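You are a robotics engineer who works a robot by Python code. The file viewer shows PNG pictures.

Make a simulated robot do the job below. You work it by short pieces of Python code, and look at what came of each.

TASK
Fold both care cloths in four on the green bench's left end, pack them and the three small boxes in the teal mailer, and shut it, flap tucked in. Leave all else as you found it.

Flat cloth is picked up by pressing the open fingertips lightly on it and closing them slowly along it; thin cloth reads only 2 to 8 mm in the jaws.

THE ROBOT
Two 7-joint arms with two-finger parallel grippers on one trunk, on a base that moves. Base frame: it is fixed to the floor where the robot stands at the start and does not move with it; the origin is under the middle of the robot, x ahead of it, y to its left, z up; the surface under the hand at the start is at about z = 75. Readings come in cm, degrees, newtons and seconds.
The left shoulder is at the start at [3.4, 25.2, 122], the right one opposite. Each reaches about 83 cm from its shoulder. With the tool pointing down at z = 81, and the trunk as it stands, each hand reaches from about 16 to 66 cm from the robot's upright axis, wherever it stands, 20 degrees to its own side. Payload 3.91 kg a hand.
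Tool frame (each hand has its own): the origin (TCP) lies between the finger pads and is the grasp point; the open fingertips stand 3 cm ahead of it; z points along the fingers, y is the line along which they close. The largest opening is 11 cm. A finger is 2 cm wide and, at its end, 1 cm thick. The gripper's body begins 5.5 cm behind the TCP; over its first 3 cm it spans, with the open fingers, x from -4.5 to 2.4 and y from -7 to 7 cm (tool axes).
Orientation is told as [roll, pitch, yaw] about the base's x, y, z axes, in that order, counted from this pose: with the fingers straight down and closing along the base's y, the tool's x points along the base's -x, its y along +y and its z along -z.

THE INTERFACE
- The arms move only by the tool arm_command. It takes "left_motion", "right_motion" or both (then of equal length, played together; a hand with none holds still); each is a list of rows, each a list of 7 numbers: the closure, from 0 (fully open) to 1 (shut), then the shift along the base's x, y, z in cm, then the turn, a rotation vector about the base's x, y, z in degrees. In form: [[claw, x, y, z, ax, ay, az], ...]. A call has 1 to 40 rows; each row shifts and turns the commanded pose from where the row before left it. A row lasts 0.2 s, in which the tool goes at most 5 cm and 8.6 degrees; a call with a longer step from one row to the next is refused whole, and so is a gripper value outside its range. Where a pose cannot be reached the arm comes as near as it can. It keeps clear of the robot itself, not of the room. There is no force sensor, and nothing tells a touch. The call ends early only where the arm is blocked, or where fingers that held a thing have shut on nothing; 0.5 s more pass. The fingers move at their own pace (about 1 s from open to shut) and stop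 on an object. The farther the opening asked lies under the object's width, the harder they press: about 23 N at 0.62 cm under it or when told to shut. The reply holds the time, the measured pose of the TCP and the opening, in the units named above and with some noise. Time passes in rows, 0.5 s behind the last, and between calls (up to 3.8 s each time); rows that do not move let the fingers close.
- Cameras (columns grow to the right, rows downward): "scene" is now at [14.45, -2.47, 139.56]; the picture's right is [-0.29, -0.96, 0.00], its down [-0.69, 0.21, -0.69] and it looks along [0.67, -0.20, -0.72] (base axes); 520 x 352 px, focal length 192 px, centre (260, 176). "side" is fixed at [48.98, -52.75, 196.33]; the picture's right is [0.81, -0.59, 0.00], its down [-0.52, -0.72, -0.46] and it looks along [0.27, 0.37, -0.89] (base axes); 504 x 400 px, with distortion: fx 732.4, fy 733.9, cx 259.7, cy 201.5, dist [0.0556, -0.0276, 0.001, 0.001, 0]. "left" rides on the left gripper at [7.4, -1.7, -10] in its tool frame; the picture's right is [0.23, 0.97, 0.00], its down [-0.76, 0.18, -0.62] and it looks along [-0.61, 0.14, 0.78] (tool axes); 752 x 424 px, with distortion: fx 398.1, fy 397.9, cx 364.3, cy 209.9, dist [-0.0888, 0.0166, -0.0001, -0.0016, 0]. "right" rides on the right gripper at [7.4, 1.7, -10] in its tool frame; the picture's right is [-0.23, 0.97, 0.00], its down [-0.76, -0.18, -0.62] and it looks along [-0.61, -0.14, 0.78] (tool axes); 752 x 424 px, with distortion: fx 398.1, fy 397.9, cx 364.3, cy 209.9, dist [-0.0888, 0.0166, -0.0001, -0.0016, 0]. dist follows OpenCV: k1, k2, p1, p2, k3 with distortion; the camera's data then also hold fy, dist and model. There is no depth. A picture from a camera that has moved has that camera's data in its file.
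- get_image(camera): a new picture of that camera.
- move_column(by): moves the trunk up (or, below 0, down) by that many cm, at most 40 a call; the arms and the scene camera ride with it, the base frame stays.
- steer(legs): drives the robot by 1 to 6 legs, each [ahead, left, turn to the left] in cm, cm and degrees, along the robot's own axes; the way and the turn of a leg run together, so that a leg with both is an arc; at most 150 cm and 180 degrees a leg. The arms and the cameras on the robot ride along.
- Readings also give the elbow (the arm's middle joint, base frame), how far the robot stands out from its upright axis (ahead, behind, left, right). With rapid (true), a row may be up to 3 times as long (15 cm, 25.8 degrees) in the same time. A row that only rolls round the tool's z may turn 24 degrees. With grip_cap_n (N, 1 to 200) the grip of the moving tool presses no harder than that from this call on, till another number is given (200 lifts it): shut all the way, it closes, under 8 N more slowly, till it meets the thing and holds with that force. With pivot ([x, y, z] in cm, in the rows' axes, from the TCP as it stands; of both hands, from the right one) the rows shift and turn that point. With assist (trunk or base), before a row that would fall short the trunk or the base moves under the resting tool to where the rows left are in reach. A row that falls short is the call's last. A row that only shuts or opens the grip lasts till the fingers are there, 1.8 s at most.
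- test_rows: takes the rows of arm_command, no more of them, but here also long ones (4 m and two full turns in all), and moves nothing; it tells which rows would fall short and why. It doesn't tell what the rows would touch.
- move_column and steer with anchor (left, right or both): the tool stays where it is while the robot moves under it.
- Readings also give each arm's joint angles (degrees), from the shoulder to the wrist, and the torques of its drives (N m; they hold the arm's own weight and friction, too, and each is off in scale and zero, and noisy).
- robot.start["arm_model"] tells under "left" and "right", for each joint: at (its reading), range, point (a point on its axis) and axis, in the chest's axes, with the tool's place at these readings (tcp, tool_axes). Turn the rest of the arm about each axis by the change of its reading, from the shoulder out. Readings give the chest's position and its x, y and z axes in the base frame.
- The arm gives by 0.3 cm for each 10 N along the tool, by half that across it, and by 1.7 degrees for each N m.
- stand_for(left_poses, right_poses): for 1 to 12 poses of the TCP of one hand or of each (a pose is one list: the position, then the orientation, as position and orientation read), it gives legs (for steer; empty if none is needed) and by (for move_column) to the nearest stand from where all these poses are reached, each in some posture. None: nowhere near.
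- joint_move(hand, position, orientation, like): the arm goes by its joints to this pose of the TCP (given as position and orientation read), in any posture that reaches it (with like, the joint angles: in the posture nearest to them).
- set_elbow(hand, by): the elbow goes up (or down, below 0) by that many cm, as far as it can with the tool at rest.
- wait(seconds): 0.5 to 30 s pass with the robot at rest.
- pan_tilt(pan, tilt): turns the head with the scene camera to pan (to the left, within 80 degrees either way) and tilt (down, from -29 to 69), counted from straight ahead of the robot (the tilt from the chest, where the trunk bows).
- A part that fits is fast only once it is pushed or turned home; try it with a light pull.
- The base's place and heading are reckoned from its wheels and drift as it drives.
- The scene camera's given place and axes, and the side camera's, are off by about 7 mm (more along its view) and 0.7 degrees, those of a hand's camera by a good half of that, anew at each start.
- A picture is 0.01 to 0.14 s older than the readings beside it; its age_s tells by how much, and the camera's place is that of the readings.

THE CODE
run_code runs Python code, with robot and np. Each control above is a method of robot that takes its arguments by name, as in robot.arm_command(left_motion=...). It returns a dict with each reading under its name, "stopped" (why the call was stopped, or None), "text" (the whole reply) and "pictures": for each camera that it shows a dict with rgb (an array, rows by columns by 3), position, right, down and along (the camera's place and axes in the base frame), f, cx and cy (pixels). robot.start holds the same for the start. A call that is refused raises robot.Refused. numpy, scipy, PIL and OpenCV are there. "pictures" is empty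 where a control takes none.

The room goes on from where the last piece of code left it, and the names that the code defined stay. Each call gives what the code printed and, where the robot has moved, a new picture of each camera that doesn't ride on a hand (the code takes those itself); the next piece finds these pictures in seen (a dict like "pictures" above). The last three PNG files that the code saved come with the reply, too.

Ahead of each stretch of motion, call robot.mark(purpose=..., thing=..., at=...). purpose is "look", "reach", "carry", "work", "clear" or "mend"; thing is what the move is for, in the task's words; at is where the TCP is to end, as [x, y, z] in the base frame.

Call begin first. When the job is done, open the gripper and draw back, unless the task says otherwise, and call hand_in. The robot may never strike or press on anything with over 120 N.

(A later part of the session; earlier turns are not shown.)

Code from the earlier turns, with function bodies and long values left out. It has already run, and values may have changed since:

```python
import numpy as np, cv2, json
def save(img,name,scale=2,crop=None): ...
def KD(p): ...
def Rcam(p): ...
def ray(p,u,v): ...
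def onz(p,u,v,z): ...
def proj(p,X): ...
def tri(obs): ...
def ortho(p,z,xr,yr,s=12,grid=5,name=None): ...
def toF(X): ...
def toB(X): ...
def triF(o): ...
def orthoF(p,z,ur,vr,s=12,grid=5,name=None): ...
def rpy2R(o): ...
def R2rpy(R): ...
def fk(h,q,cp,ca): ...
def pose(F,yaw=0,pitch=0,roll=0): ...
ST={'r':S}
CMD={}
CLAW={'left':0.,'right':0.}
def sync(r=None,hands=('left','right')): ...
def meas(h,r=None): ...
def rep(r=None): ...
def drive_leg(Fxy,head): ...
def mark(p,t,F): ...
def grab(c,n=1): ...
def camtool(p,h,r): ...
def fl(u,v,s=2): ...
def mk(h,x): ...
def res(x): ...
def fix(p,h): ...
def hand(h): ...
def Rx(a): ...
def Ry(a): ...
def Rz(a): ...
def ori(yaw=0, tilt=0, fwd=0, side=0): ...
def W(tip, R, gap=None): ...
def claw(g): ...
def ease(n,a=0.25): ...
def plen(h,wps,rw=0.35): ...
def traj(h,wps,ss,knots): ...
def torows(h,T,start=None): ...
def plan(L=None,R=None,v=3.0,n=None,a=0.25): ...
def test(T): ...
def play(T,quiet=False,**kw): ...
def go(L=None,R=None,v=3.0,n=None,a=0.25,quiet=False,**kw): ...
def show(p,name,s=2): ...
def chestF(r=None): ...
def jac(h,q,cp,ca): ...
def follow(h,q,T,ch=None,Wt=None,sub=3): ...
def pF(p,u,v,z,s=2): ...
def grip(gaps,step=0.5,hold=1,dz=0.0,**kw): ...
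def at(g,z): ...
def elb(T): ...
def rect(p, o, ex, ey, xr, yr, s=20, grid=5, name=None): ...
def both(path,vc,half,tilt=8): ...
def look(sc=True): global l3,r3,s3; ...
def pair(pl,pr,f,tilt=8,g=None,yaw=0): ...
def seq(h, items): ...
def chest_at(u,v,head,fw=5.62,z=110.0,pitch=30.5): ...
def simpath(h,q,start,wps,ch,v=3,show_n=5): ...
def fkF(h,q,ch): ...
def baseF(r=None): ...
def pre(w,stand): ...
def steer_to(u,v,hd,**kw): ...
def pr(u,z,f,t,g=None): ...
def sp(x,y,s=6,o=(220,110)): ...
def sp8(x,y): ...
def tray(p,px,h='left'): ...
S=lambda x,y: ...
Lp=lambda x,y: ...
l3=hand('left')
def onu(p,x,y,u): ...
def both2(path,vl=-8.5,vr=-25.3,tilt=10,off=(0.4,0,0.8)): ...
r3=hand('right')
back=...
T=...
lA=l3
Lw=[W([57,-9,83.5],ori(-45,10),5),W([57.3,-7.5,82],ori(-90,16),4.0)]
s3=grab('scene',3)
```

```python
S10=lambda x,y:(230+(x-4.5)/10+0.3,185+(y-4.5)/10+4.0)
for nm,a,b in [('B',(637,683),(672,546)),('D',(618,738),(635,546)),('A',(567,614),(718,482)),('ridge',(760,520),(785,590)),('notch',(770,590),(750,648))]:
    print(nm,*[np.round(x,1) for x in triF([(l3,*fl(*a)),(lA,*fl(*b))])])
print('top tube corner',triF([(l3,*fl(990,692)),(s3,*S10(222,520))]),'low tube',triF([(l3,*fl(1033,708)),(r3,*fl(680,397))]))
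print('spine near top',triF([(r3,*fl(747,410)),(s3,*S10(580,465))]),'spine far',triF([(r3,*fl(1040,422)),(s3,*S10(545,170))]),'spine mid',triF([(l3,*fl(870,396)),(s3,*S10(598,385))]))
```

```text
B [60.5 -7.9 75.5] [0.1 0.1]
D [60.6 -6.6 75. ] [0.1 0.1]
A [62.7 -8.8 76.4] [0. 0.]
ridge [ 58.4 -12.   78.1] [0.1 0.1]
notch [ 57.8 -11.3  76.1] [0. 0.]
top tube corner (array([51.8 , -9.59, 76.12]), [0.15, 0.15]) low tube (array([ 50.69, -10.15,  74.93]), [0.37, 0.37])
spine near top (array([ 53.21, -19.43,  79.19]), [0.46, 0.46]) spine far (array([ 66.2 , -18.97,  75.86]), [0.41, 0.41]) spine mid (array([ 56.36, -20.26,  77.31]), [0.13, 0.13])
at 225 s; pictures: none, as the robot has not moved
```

```python
S2=(24,-11,10); ch=chest_at(*S2)
qL=ST['r']['left_joint angles']; qR=ST['r']['right_joint angles']
# left arm: from over the orange spine to the mailer
st=W([74.5,-7,86],ori(0,0),4.5)
print('orange'); q=simpath('left',[107,18,-86,82,78,-86,66],st[:2],[W([74.5,-8,75.3],ori(0,0,0,-8)),W([74.5,-5,90],ori(0,8,0,0)),W([78,8,96],ori(0,15,0,0)),W([82,18,94],ori(0,12,0,0)),W([82,20,87],ori(0,5)),W([82,28,77],ori(0,0,0,5))],ch,show_n=9)
print('grey'); q=simpath('left',q,W([82,28,77],ori(0,0,0,5))[:2],[W([80,22,90],ori(0,10)),W([60,-17,86],ori(0,0)),W([58,-18,75.3],ori(0,0,0,8)),W([60,-12,92],ori(0,8,0,8)),W([80,22,95],ori(0,12,0,15)),W([82,29,88],ori(0,5,0,20)),W([82,20,78],ori(0,0,0,15))],ch,show_n=12)
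print('boxes'); q=simpath('left',q,W([82,20,78],ori(0,0,0,15))[:2],[W([82,15,88],ori(0,15)),W([90.5,3.3,75.6],ori(0,22)),W([88,10,86],ori(0,22)),W([87.5,16.7,76],ori(0,22))],ch,show_n=8)
```

```text
orange
  l 0 tip [74. -7. 85.] elb [ 60.  20. 105.] wr [ 75.  -7. 107.] q [113.   4. -84.  81.  82. -94.  67.] e 0.0
  l 4 tip [74. -8. 77.] elb [ 59.  20. 100.] wr [75. -6. 99.] q [105.   5. -87.  80.  77. -84.  64.] e 0.0
  l 7 tip [74. -8. 78.] elb [ 59.  21. 101.] wr [ 74.  -6. 100.] q [106.   6. -87.  83.  76. -83.  66.] e 0.0
  l 11 tip [75. -5. 91.] elb [ 59.  24. 108.] wr [ 71.  -5. 112.] q [119.  10. -82.  92.  80. -95.  71.] e 0.0
  l 14 tip [77.  3. 95.] elb [ 57.  30. 110.] wr [ 72.   3. 117.] q [122.  21. -79.  97.  81. -96.  65.] e 0.0
  l 18 tip [81. 15. 95.] elb [ 54.  35. 110.] wr [ 76.  15. 117.] q [121.  32. -78.  89.  81. -93.  46.] e 0.0
  l 22 tip [82. 20. 86.] elb [ 53.  35. 106.] wr [ 80.  20. 108.] q [115.  32. -81.  78.  81. -91.  35.] e 0.0
  l 25 tip [82. 24. 80.] elb [ 53.  35. 104.] wr [ 81.  23. 102.] q [110.  33. -85.  71.  78. -87.  29.] e 0.0
  l 29 tip [82. 28. 77.] elb [ 53.  35. 103.] wr [82. 26. 99.] q [108.  32. -86.  65.  77. -85.  23.] e 0.0
grey
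  l 0 tip [82. 28. 78.] elb [ 53.  35. 103.] wr [82. 26. 99.] q [109.  33. -86.  66.  77. -86.  24.] e 0.0
  l 6 tip [81. 25. 85.] elb [ 51.  38. 106.] wr [ 79.  25. 107.] q [114.  37. -82.  78.  80. -90.  30.] e 0.0
  l 11 tip [79. 20. 90.] elb [ 51.  38. 108.] wr [ 76.  20. 112.] q [117.  39. -80.  91.  81. -91.  42.] e 0.0
  l 17 tip [71.  2. 89.] elb [ 57.  30. 107.] wr [ 69.   2. 111.] q [116.  21. -81. 104.  83. -96.  71.] e 0.0
  l 23 tip [ 62. -15.  87.] elb [ 60.  16. 106.] wr [ 61. -15. 109.] q [114.  -4. -84. 100.  83. -97.  93.] e 0.0
  l 28 tip [ 58. -18.  76.] elb [ 59.  10. 101.] wr [ 58. -21.  98.] q [106. -13. -98.  92.  76. -93.  97.] e 0.0
  l 34 tip [ 60. -13.  91.] elb [ 60.  14. 109.] wr [ 57. -16. 113.] q [ 120.   -6.  -83.  106.   86. -106.  100.] e 0.0
  l 39 tip [65. -3. 94.] elb [ 59.  24. 111.] wr [ 62.  -7. 115.] q [ 123.   10.  -81.  110.   86. -108.   88.] e 0.0
  l 45 tip [76. 14. 95.] elb [ 54.  34. 111.] wr [ 72.   9. 116.] q [ 124.   30.  -83.   99.   78. -104.   55.] e 0.0
  l 51 tip [82. 29. 90.] elb [ 53.  36. 109.] wr [ 79.  21. 110.] q [121.  35. -89.  80.  71. -97.  32.] e 0.0
  l 56 tip [82. 26. 82.] elb [ 54.  34. 106.] wr [ 81.  20. 103.] q [115.  30. -90.  74.  71. -93.  34.] e 0.0
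  l 62 tip [82. 20. 78.] elb [ 56.  30. 104.] wr [82. 14. 99.] q [111.  23. -91.  70.  71. -92.  38.] e 0.0
boxes
  l 0 tip [82. 20. 79.] elb [ 56.  31. 104.] wr [ 82.  14. 100.] q [111.  23. -90.  71.  72. -92.  39.] e 0.0
  l 3 tip [82. 18. 85.] elb [ 55.  34. 106.] wr [ 79.  15. 107.] q [115.  29. -85.  82.  74. -91.  43.] e 0.0
  l 6 tip [83. 13. 87.] elb [ 54.  34. 106.] wr [ 77.  13. 108.] q [114.  30. -82.  90.  72. -84.  49.] e 0.0
  l 9 tip [88.  6. 79.] elb [ 58.  26. 102.] wr [ 81.   6. 100.] q [108.  15. -86.  73.  64. -74.  49.] e 0.0
  l 13 tip [90.  5. 79.] elb [ 58.  25. 102.] wr [82.  5. 99.] q [108.  12. -86.  68.  62. -71.  49.] e 0.0
  l 16 tip [88. 11. 86.] elb [ 56.  31. 105.] wr [ 80.  11. 106.] q [113.  23. -83.  79.  66. -78.  47.] e 0.0
  l 19 tip [88. 15. 81.] elb [ 54.  33. 103.] wr [ 79.  15. 101.] q [108.  28. -84.  80.  64. -72.  44.] e 0.0
  l 22 tip [88. 17. 76.] elb [ 54.  33. 101.] wr [79. 17. 96.] q [104.  29. -86.  77.  62. -66.  42.] e 0.0
at 225 s; pictures: none, as the robot has not moved
```

```python
Qp=ori(-38,0)
mark('work','grey care cloth',[56.3,-15.7,78.5])
T=plan([W([56.9,-11.5,82],ori(-65,8),4.8),W([56.5,-14.9,79.6],Qp,5.4)],None,v=3.0)['left']
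sv=dict(CMD); sc=dict(CLAW); CMD['left']=T[-1][:2]; CLAW['left']=T[-1][2]
T2=seq('left',[([56.3,-15.6,76.4],Qp,5.2,2),([56.3,-15.7,75.2],Qp,5.2,2),([56.3,-15.7,75.2],Qp,5.2,1)]); CMD.update(sv); CLAW.update(sc)
play({'left':T+T2}); look(False); s3=grab('scene',3); save(s3['rgb'],'scene.png',10,(230,185,310,255))
```

```text
l tcp [ 56.32 -15.7   78.7 ] tip [ 56.35 -15.69  75.7 ] err [ 0.02 -0.    0.5 ] [ 0.2 -0.5  0.2] gap 5.21 elb [ 42.  11. 101.] q [107   7 -91  74  78 -84  30]
r tcp [ 51.99 -35.78  89.46] tip [ 51.95 -34.9   86.59] err [-0.04  0.1   0.09] [-0.   0.2 -0. ] gap 3.53 elb [ 32. -64. 101.] q [ 98  49 -63 107  89 -90 -38]
t 228.0 base [  1.75 -15.25] -0.2 chest [  7.57 -15.07 110.13] pitch 30.4 out [60.0, 30.0, 33.0, 56.0]
NOTE ["left joints allow a turn about the tool's z of: [200.0, -170.0]"]
at 228 s; pictures: scene, side, left.png, right.png, scene.png
```

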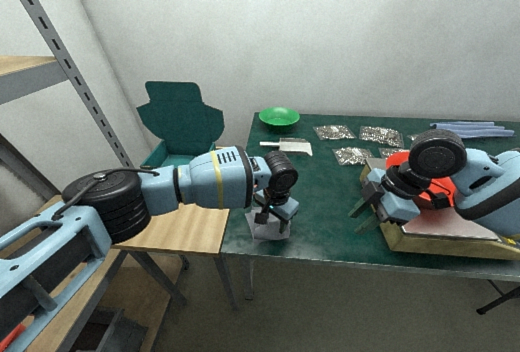

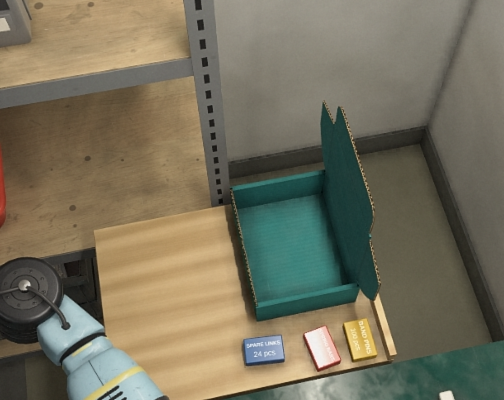

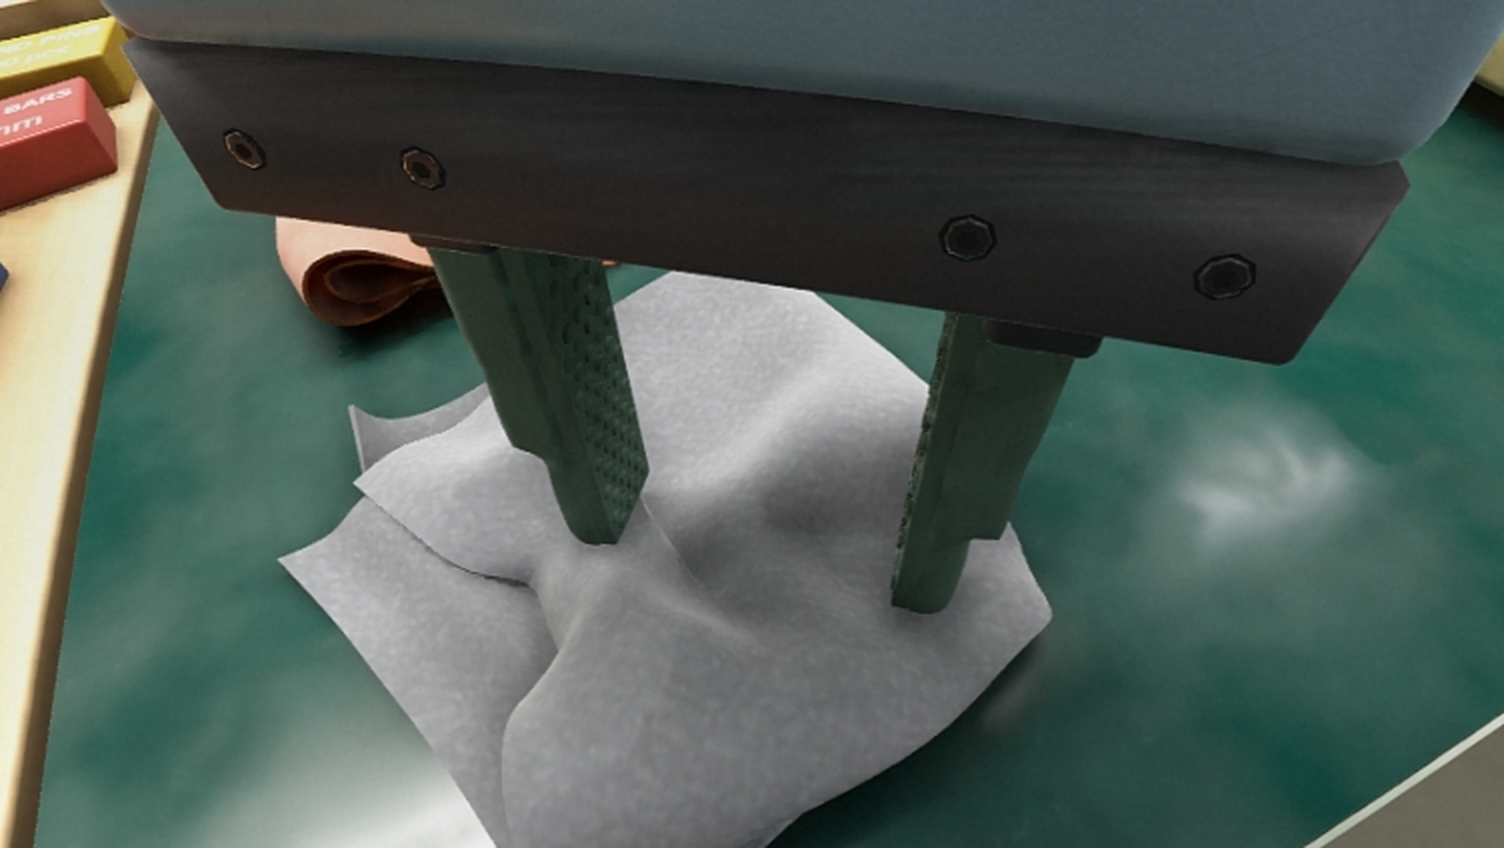

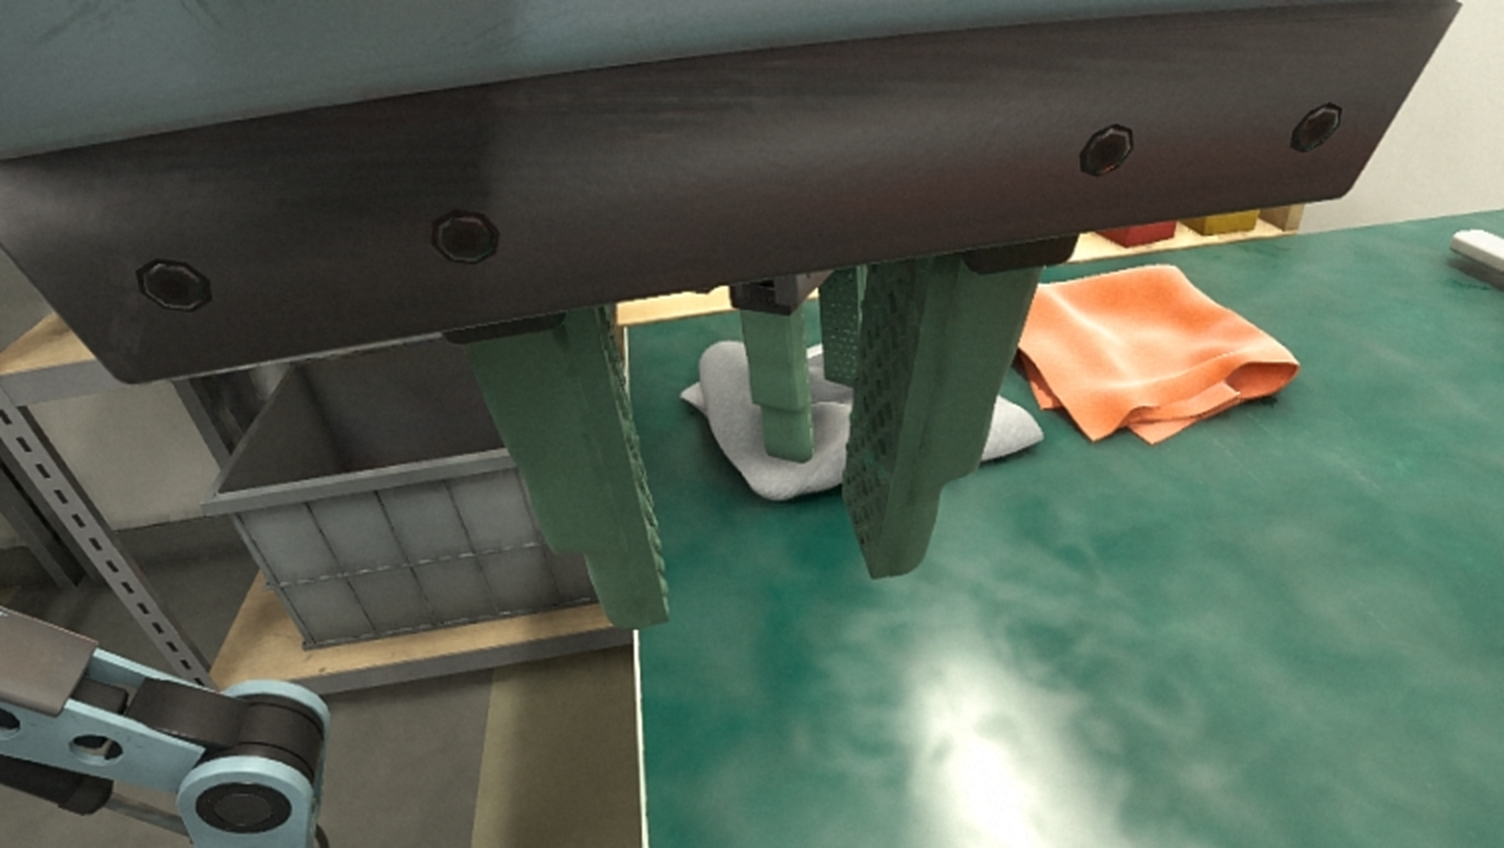

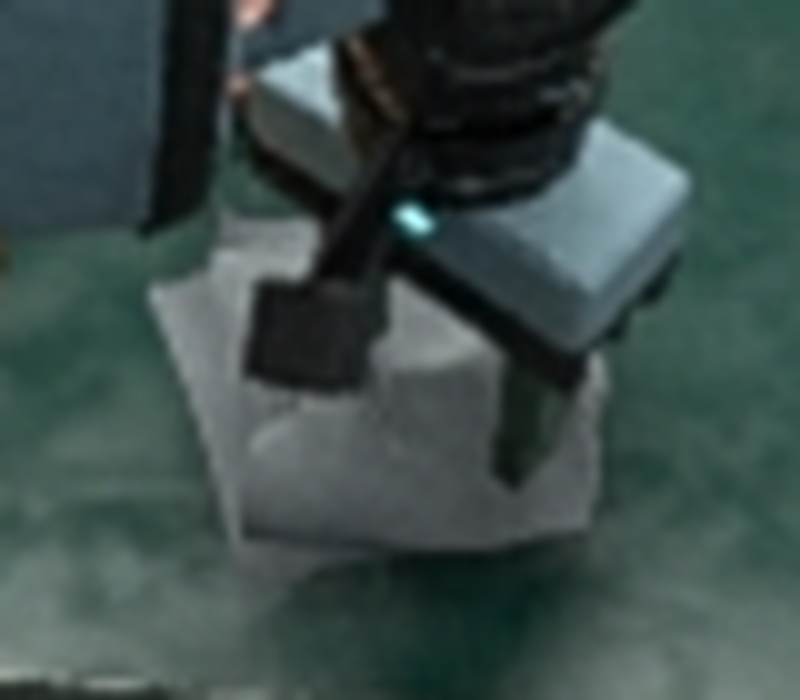

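```python
Lw=[W([56.2,-15.5,80],ori(-38,2),5.2),W([52,-8,85],ori(-32,25),4),W([45,-3,88],ori(-28,52),3.0)]
Rw=[W([52.5,-34,86],ori(85,15),3.5),W([56,-27,84],ori(45,6),4.5),W([59.3,-19.3,80.5],ori(6,0,0,6),5.2)]
T=plan(Lw,Rw,v=3.0); test(T); elb(T)
print([round(float(np.linalg.norm(a[0]-8*a[1][:,2]-(b[0]-8*b[1][:,2]))),1) for a,b in zip(T['left'],T['right'])])
```

```text
test 14 rows: left hand would fall short: row 12, 13, 14 (row 12: joint 4 at its end (1 is at the shoulder); short by 0.9 cm and 2.0 degrees; the last pose is in reach with the trunk moved by 10.0 cm; with assist the robot looks for a place from which the rows are in reach)
l 0 elb [ 42.  11. 102.] wr [ 56. -16.  98.] q [107.   8. -90.  74.  78. -84.  30.] e 0.0
l 2 elb [ 42.  13. 103.] wr [ 56. -15. 102.] q [110.  10. -88.  79.  79. -86.  32.] e 0.0
l 4 elb [ 41.  18. 104.] wr [ 52. -11. 104.] q [111.  19. -87.  96.  74. -82.  41.] e 0.0
l 6 elb [ 39.  25. 104.] wr [ 46.  -5. 105.] q [111.  31. -86. 113.  66. -78.  50.] e 0.0
l 9 elb [ 34.  32. 103.] wr [ 38.   1. 104.] q [107.  45. -86. 134.  47. -74.  62.] e 0.0
l 11 elb [ 31.  35. 102.] wr [ 33.   4. 102.] q [102.  53. -88. 144.  30. -73.  70.] e 1.43
l 13 elb [ 29.  36. 101.] wr [ 33.   6. 100.] q [ 99.  57. -89. 144.  21. -72.  73.] e 4.88
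r 0 elb [ 32. -64. 101.] wr [ 52. -41. 107.] q [ 98.  49. -63. 107.  89. -90. -36.] e 0.0
r 2 elb [ 33. -63. 101.] wr [ 52. -40. 107.] q [ 98.  47. -64. 107.  86. -90. -29.] e 0.0
r 4 elb [ 35. -60. 101.] wr [ 52. -36. 107.] q [100.  42. -67. 106.  80. -92.  -9.] e 0.0
r 6 elb [ 37. -56. 101.] wr [ 54. -31. 106.] q [101.  34. -69. 101.  75. -95.  10.] e 0.0
r 9 elb [ 40. -51. 100.] wr [ 57. -26. 105.] q [101.  23. -70.  89.  72. -96.  33.] e 0.0
r 11 elb [ 40. -47.  99.] wr [ 59. -23. 103.] q [100.  17. -70.  81.  71. -95.  46.] e 0.0
r 13 elb [ 40. -46.  98.] wr [ 59. -22. 102.] q [100.  14. -69.  77.  70. -95.  52.] e 0.0
[24.8, 23.8, 22.6, 21.9, 21.8, 22.2, 22.9, 23.5, 24.7, 26.1, 27.8, 29.3, 30.4, 30.9]
at 228 s; pictures: scene, side
```

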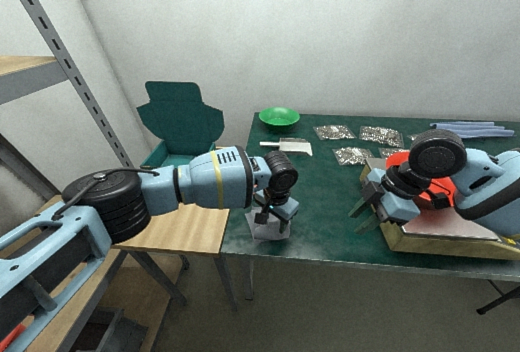

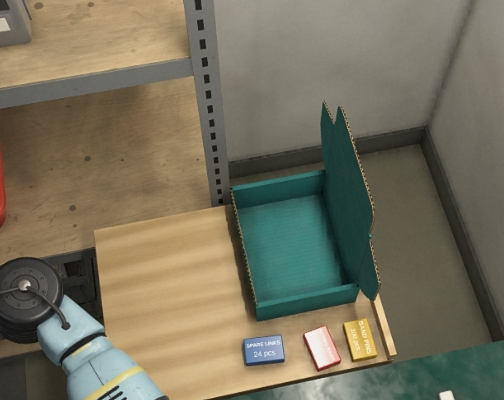

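```python
Lw=[W([56.2,-15.5,80],ori(-38,2),5.2),W([53.5,-8.5,84],ori(-32,22),4),W([50.5,-2.5,84],ori(-25,45),3.0)]
Rw=[W([52.3,-34.5,86.3],ori(88,16),3.5),W([56,-28,84],ori(48,6),4.5),W([59.3,-19.3,80.5],ori(6,0,0,6),5.2)]
T=plan(Lw,Rw,v=3.0); test(T); elb({'left':T['left']})
d=[round(float(np.linalg.norm(a[0]-8*a[1][:,2]-(b[0]-8*b[1][:,2]))),1) for a,b in zip(T['left'],T['right'])]; print(d)
if 'every row' in robot.test_rows(**{h+'_motion':torows(h,T[h]) for h in T})['text'] and min(d)>20:
    mark('reach','grey care cloth',Rw[-1][0]); play(T); look(False); s3=grab('scene',3); save(s3['rgb'],'scene.png',10,(230,185,310,255))
```

```text
test 15 rows: every row is in reach
l 0 elb [ 42.  11. 102.] wr [ 56. -16.  98.] q [107.   7. -90.  74.  78. -84.  30.] e 0.0
l 2 elb [ 42.  13. 103.] wr [ 56. -15. 102.] q [110.   9. -88.  79.  79. -86.  32.] e 0.0
l 5 elb [ 41.  20. 104.] wr [ 51.  -9. 105.] q [111.  22. -87.  99.  73. -82.  43.] e 0.0
l 7 elb [ 39.  25. 104.] wr [ 47.  -5. 105.] q [110.  32. -86. 112.  66. -78.  49.] e 0.0
l 9 elb [ 36.  29. 103.] wr [ 43.  -1. 103.] q [108.  40. -87. 123.  55. -74.  56.] e 0.0
l 12 elb [ 32.  33. 102.] wr [ 38.   3. 100.] q [102.  49. -88. 134.  35. -70.  66.] e 0.0
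l 14 elb [ 31.  34. 101.] wr [ 36.   4. 100.] q [ 99.  52. -88. 137.  29. -69.  68.] e 0.0
[25.0, 24.2, 23.4, 22.9, 22.6, 22.7, 22.9, 23.1, 23.6, 24.2, 24.8, 25.5, 26.0, 26.3, 26.5]
l tcp [48.53 -1.56 86.16] tip [50.45 -2.46 84.04] err [-0.05  0.04  0.04] [-0.2 -0.   0.1] gap 3.0 elb [ 31.  35. 101.] q [ 99  52 -88 137  29 -69  68]
r tcp [ 59.28 -19.57  83.56] tip [ 59.27 -19.24  80.58] err [-0.02  0.05  0.08] [0.2 0.1 0.1] gap 5.04 elb [ 41. -46.  99.] q [100  14 -70  77  71 -94  52]
t 231.4 base [  1.74 -15.25] -0.2 chest [  7.64 -15.07 110.05] pitch 30.4 out [62.0, 30.0, 56.0, 38.0]
NOTE ["left joints allow a turn about the tool's z of: [290.0, -190.0]", "right joints allow a turn about the tool's z of: [130.0, -220.0]"]
at 231 s; pictures: scene, side, left.png, right.png, scene.png
```

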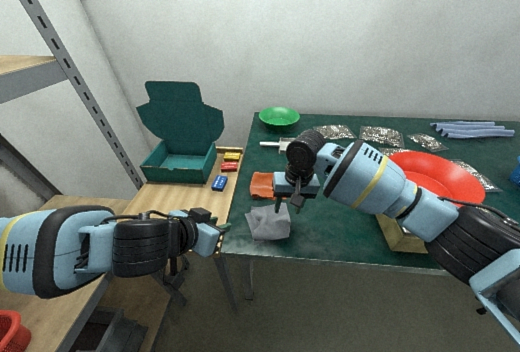

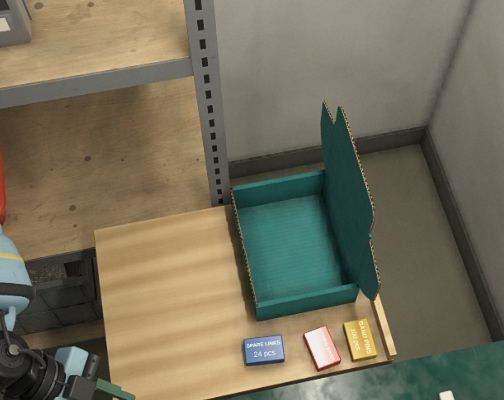

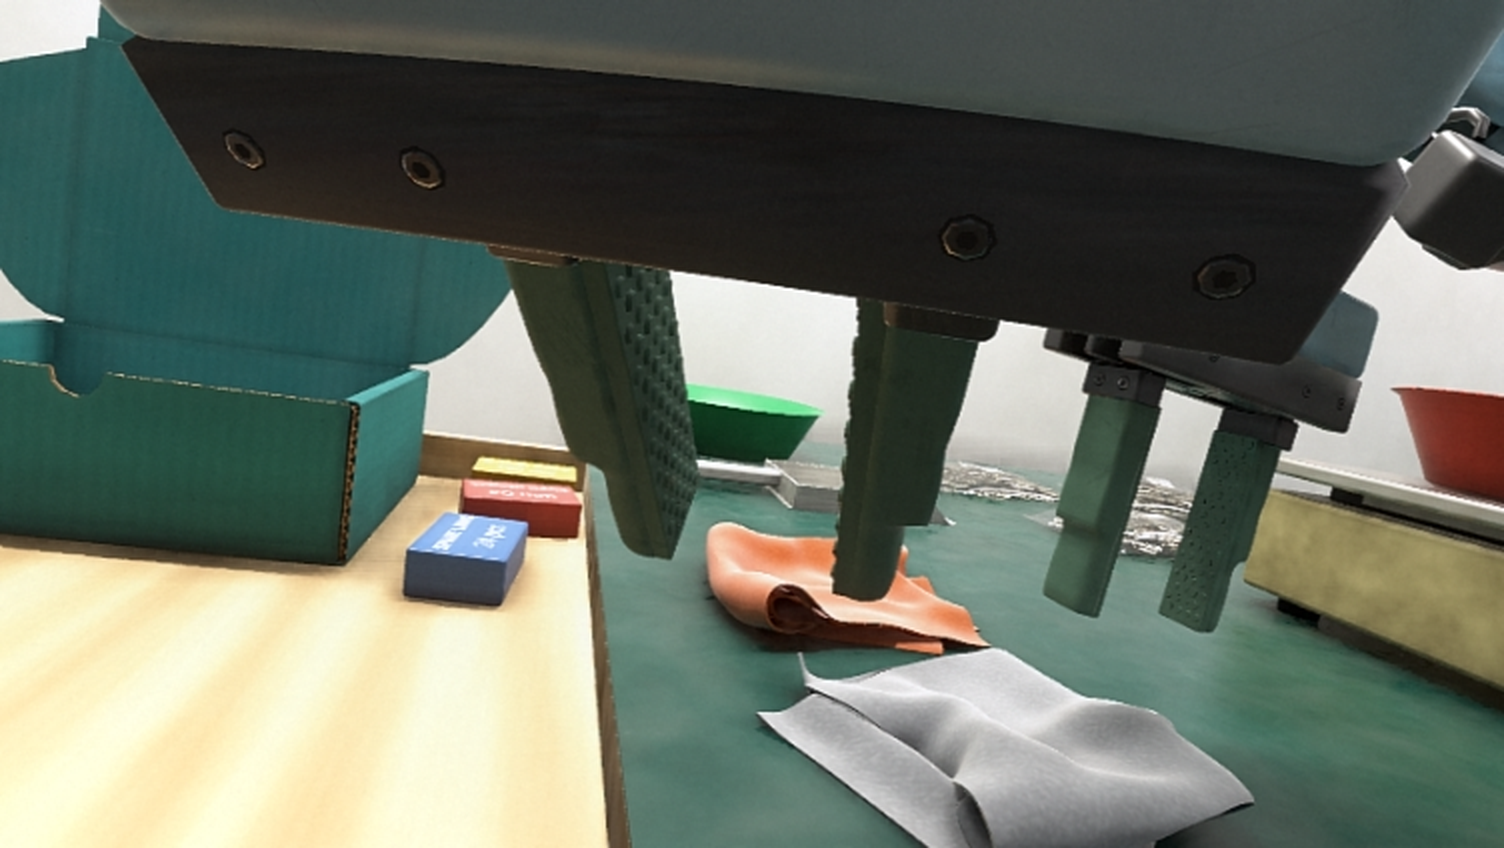

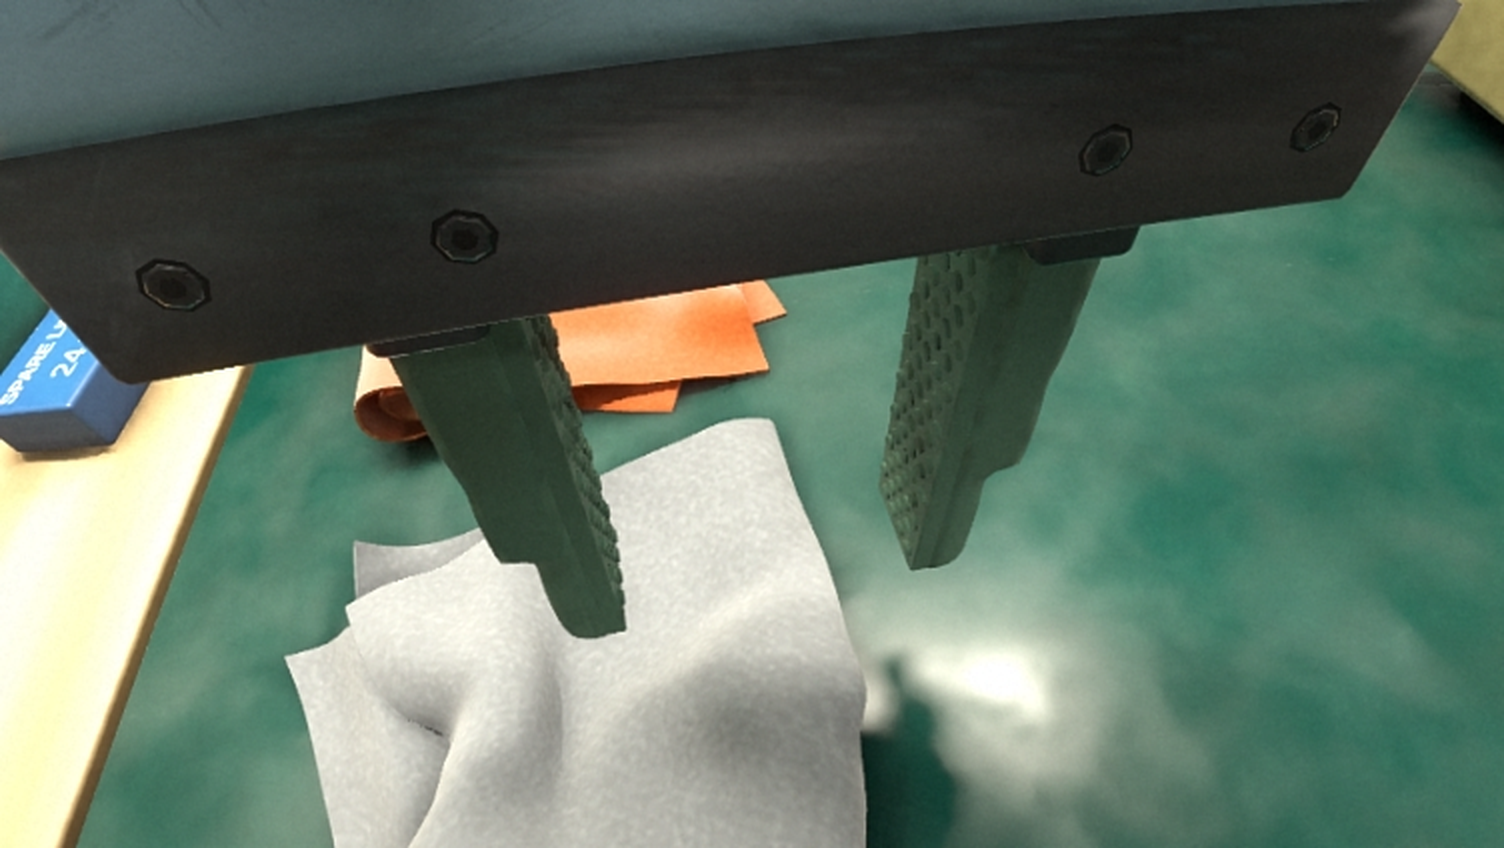

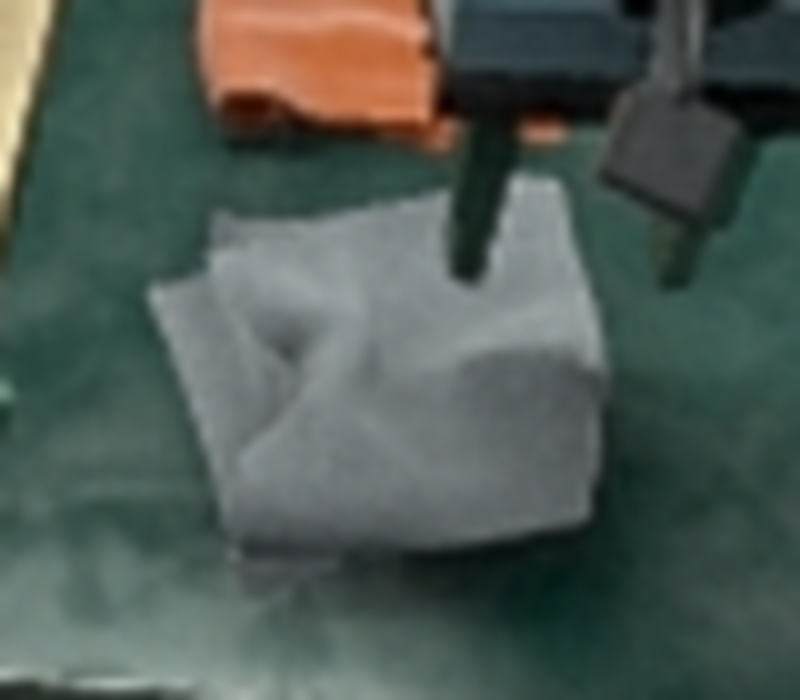

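```python
for px in[(773,424),(835,590),(866,700),(866,820)]: print(pF(r3,*px,76.0).round(1))
Q=ori(4,0,0,5)
sv_=pF(r3,850,640,76.0); vs=sv_[1]; print(sv_)
c=vs-0.35+2.1
mark('reach','grey care cloth',[58.3,c,78.3])
T=seq('right',[([58.3,c,77.6],Q,4.2,2),([58.3,c,75.28],Q,4.2,3)])
play({'right':T}); look(False)
```

```text
[ 65.9 -19.8  76. ]
[ 60.6 -20.6  76. ]
[ 57.9 -20.9  76. ]
[ 55.5 -20.4  76. ]
[ 59.32 -20.77  76.  ]
l tcp [48.53 -1.56 86.17] tip [50.45 -2.46 84.05] err [-0.05  0.04  0.05] [-0.2  0.1  0.1] gap 3.0 elb [ 31.  34. 101.] q [ 99  52 -88 137  29 -69  68]
r tcp [ 58.31 -19.2   78.49] tip [ 58.32 -18.92  75.5 ] err [0.01 0.08 0.22] [ 0.3 -0.2  0.2] gap 4.22 elb [ 40. -46.  96.] q [ 96  14 -72  77  67 -90  54]
t 232.7 base [  1.75 -15.25] -0.2 chest [  7.63 -15.06 110.06] pitch 30.4 out [61.0, 30.0, 56.0, 38.0]
NOTE ["right joints allow a turn about the tool's z of: [150.0, -230.0]"]
at 233 s; pictures: scene, side, left.png, right.png
```

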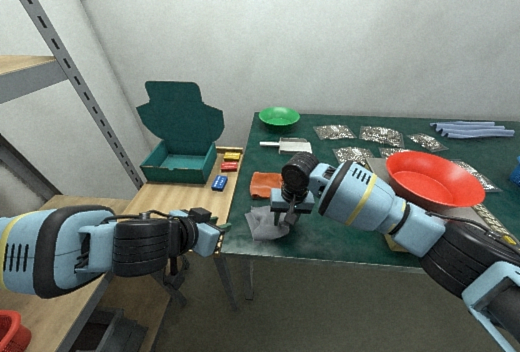

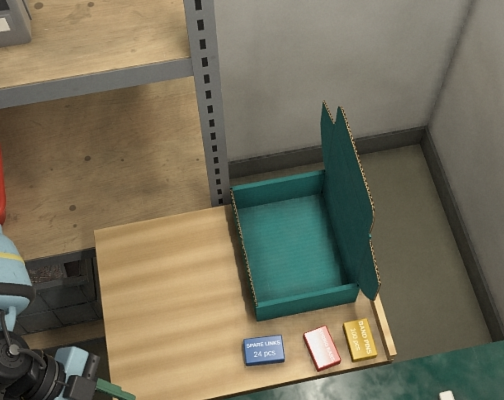

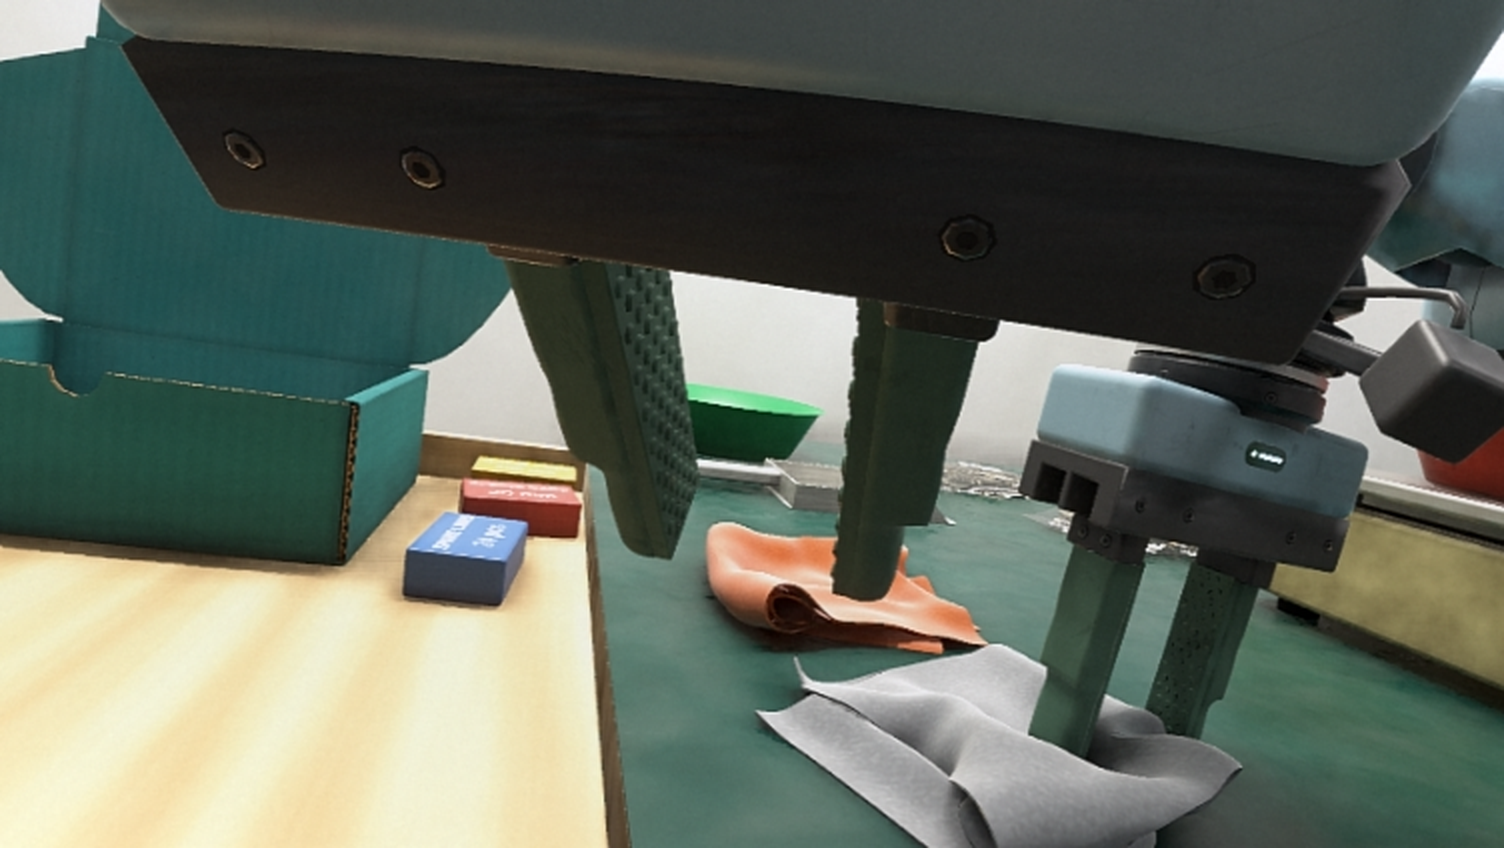

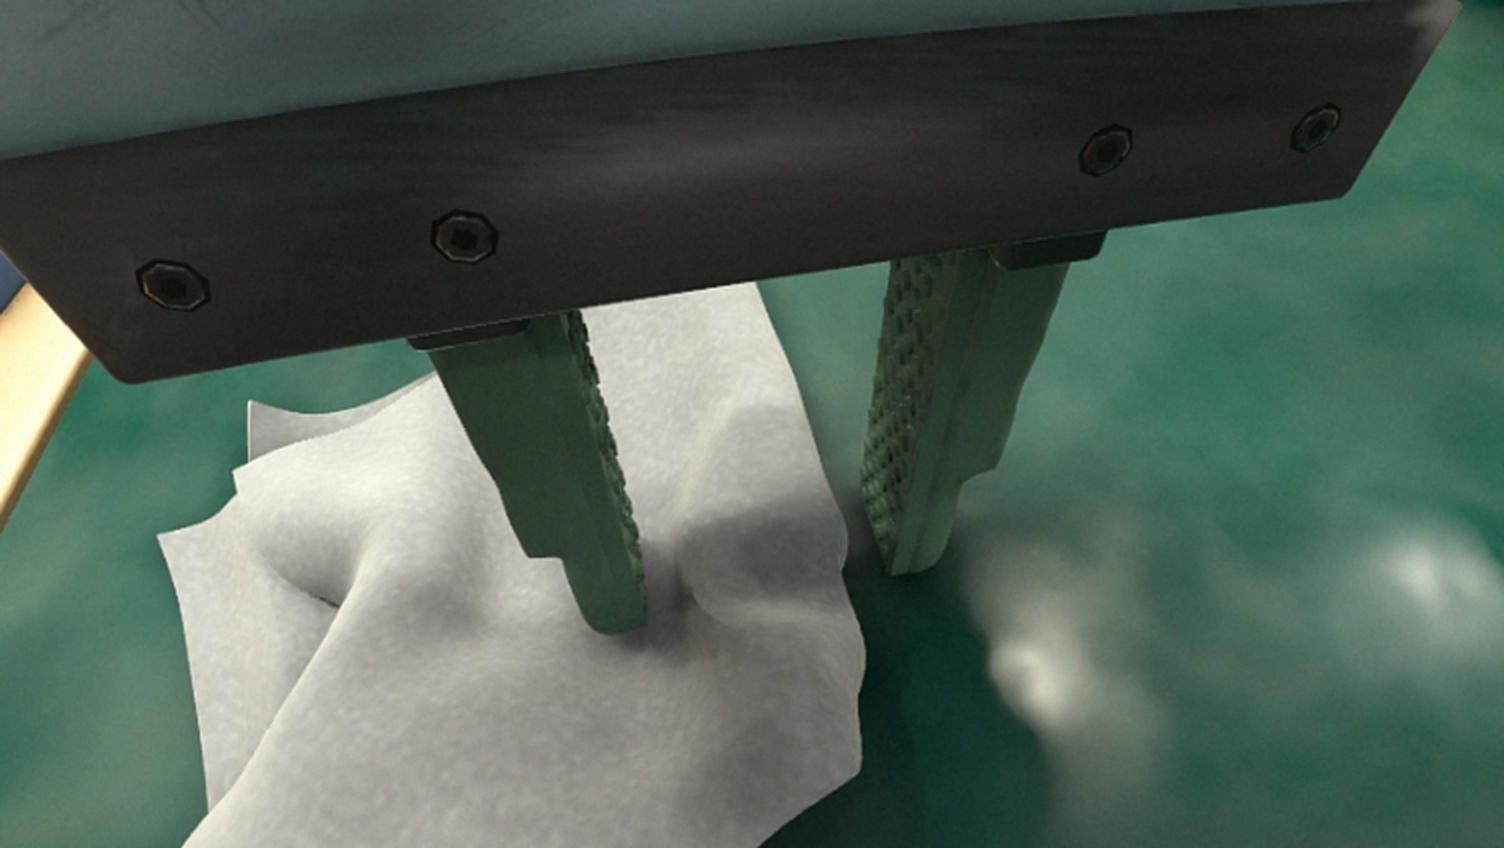

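```python
mark('work','grey care cloth',[58.2,-17.5,78.4])
T=seq('right',[([58.2,-17.25,75.36],Q,0.6,7),([58.2,-17.2,75.4],Q,0.0,1),([58.2,-17.2,75.4],Q,0.0,1)])
play({'right':T}); r3=hand('right'); show(r3,'right0.png')
if ST['r']['right_opening' if 'right_opening' in ST['r'] else 'right_gripper_opening']>0.5:
    mark('carry','grey care cloth',[58.2,-16.5,84])
    play({'right':seq('right',[([58.2,-17.0,77],Q,0,2),([58.2,-16,81],ori(4,0,0,7),0,3)])})
look(False)
```

```text
l tcp [48.52 -1.56 86.16] tip [50.44 -2.46 84.04] err [-0.06  0.04  0.04] [-0.2  0.1  0.1] gap 3.0 elb [ 31.  34. 101.] q [ 99  52 -88 137  29 -69  68]
r tcp [ 58.33 -17.39  78.62] tip [ 58.34 -17.13  75.63] err [0.13 0.07 0.23] [ 0.  -0.2 -0.3] gap 0.78 elb [ 40. -44.  96.] q [ 96  11 -72  75  66 -91  55]
t 235.0 base [  1.75 -15.25] -0.2 chest [  7.62 -15.07 110.06] pitch 30.4 out [61.0, 30.0, 56.0, 36.0]
NOTE ["right joints allow a turn about the tool's z of: [150.0, -230.0]"]
Traceback (most recent call last):
  File "code124", line 4, in <module>
    if ST['r']['right_opening' if 'right_opening' in ST['r'] else 'right_gripper_opening']>0.5:
       ~~~~~~~^^^^^^^^^^^^^^^^^^^^^^^^^^^^^^^^^^^^^^^^^^^^^^^^^^^^^^^^^^^^^^^^^^^^^^^^^^^^
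KeyError: 'right_gripper_opening'
at 235 s; pictures: scene, side, right0.png
```

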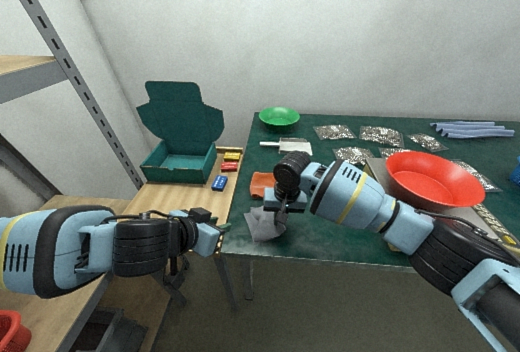

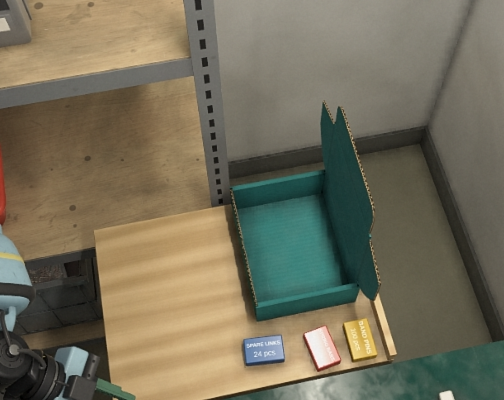

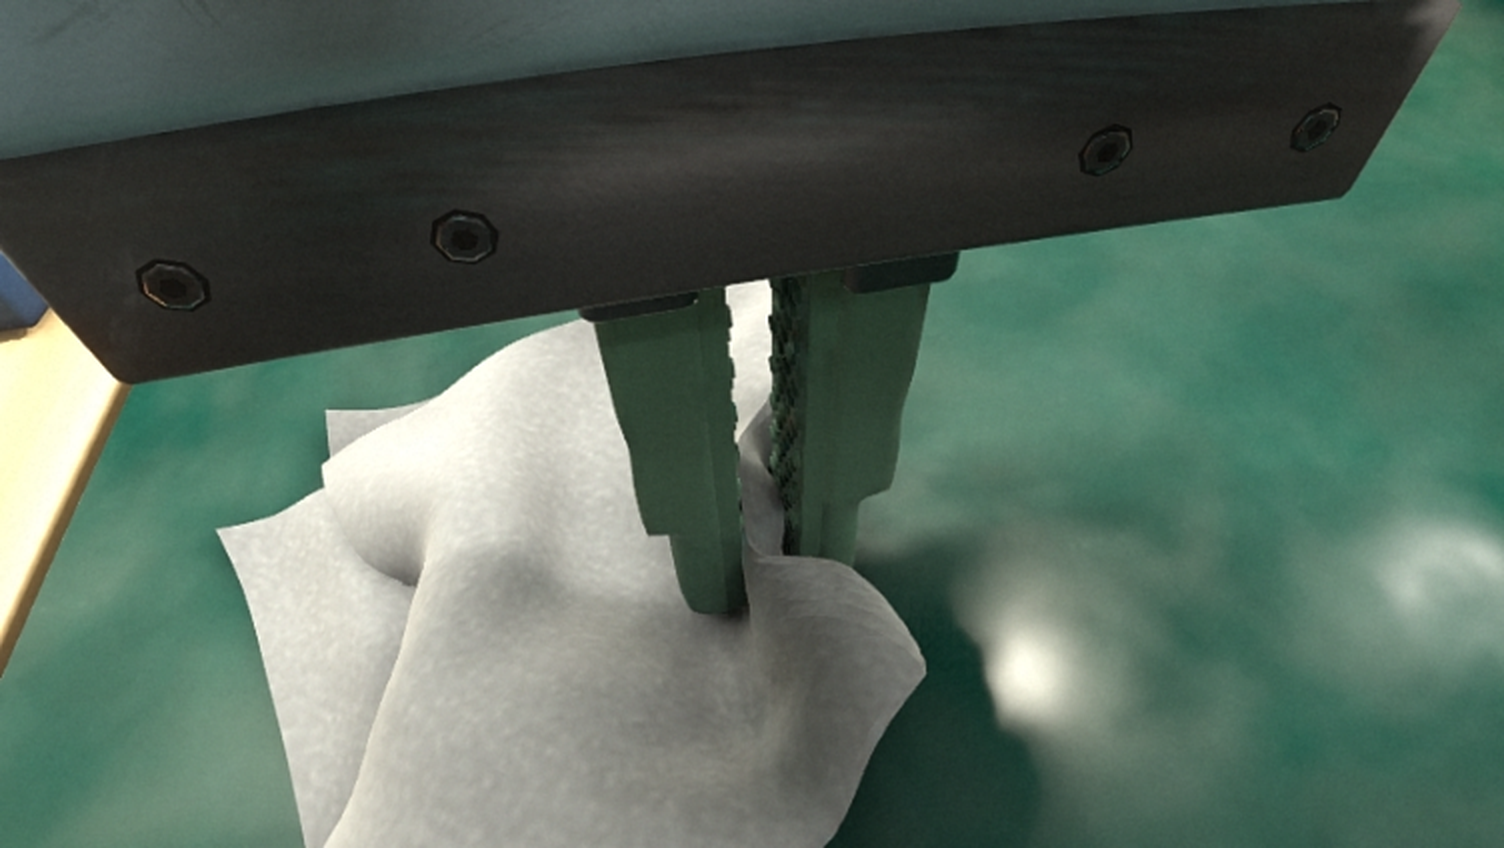

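```python
print([k for k in ST['r'] if 'right' in k])
mark('carry','grey care cloth',[58.2,-16.4,84.5])
play({'right':seq('right',[([58.2,-17.0,77],Q,0,2),([58.2,-16,81.5],ori(4,0,0,7),0,3)])})
look(False)
```

```text
['right_position', 'right_orientation', 'right_finger_gap', 'right_joint angles', 'right_joint torques', 'right_elbow', "right joints allow a turn about the tool's z of"]
l tcp [48.54 -1.56 86.15] tip [50.46 -2.46 84.03] err [-0.04  0.05  0.03] [-0.2  0.1  0.1] gap 3.0 elb [ 31.  34. 101.] q [ 99  52 -88 137  29 -69  68]
r tcp [ 58.23 -16.24  84.61] tip [ 58.23 -15.87  81.63] err [0.03 0.13 0.13] [-0.1  0.1 -0.1] gap 0.53 elb [ 41. -44.  99.] q [101  11 -70  77  71 -95  57]
t 236.5 base [  1.75 -15.25] -0.2 chest [  7.64 -15.05 110.08] pitch 30.4 out [61.0, 30.0, 56.0, 36.0]
NOTE ["right joints allow a turn about the tool's z of: [130.0, -230.0]"]
at 237 s; pictures: scene, side, left.png, right.png
```

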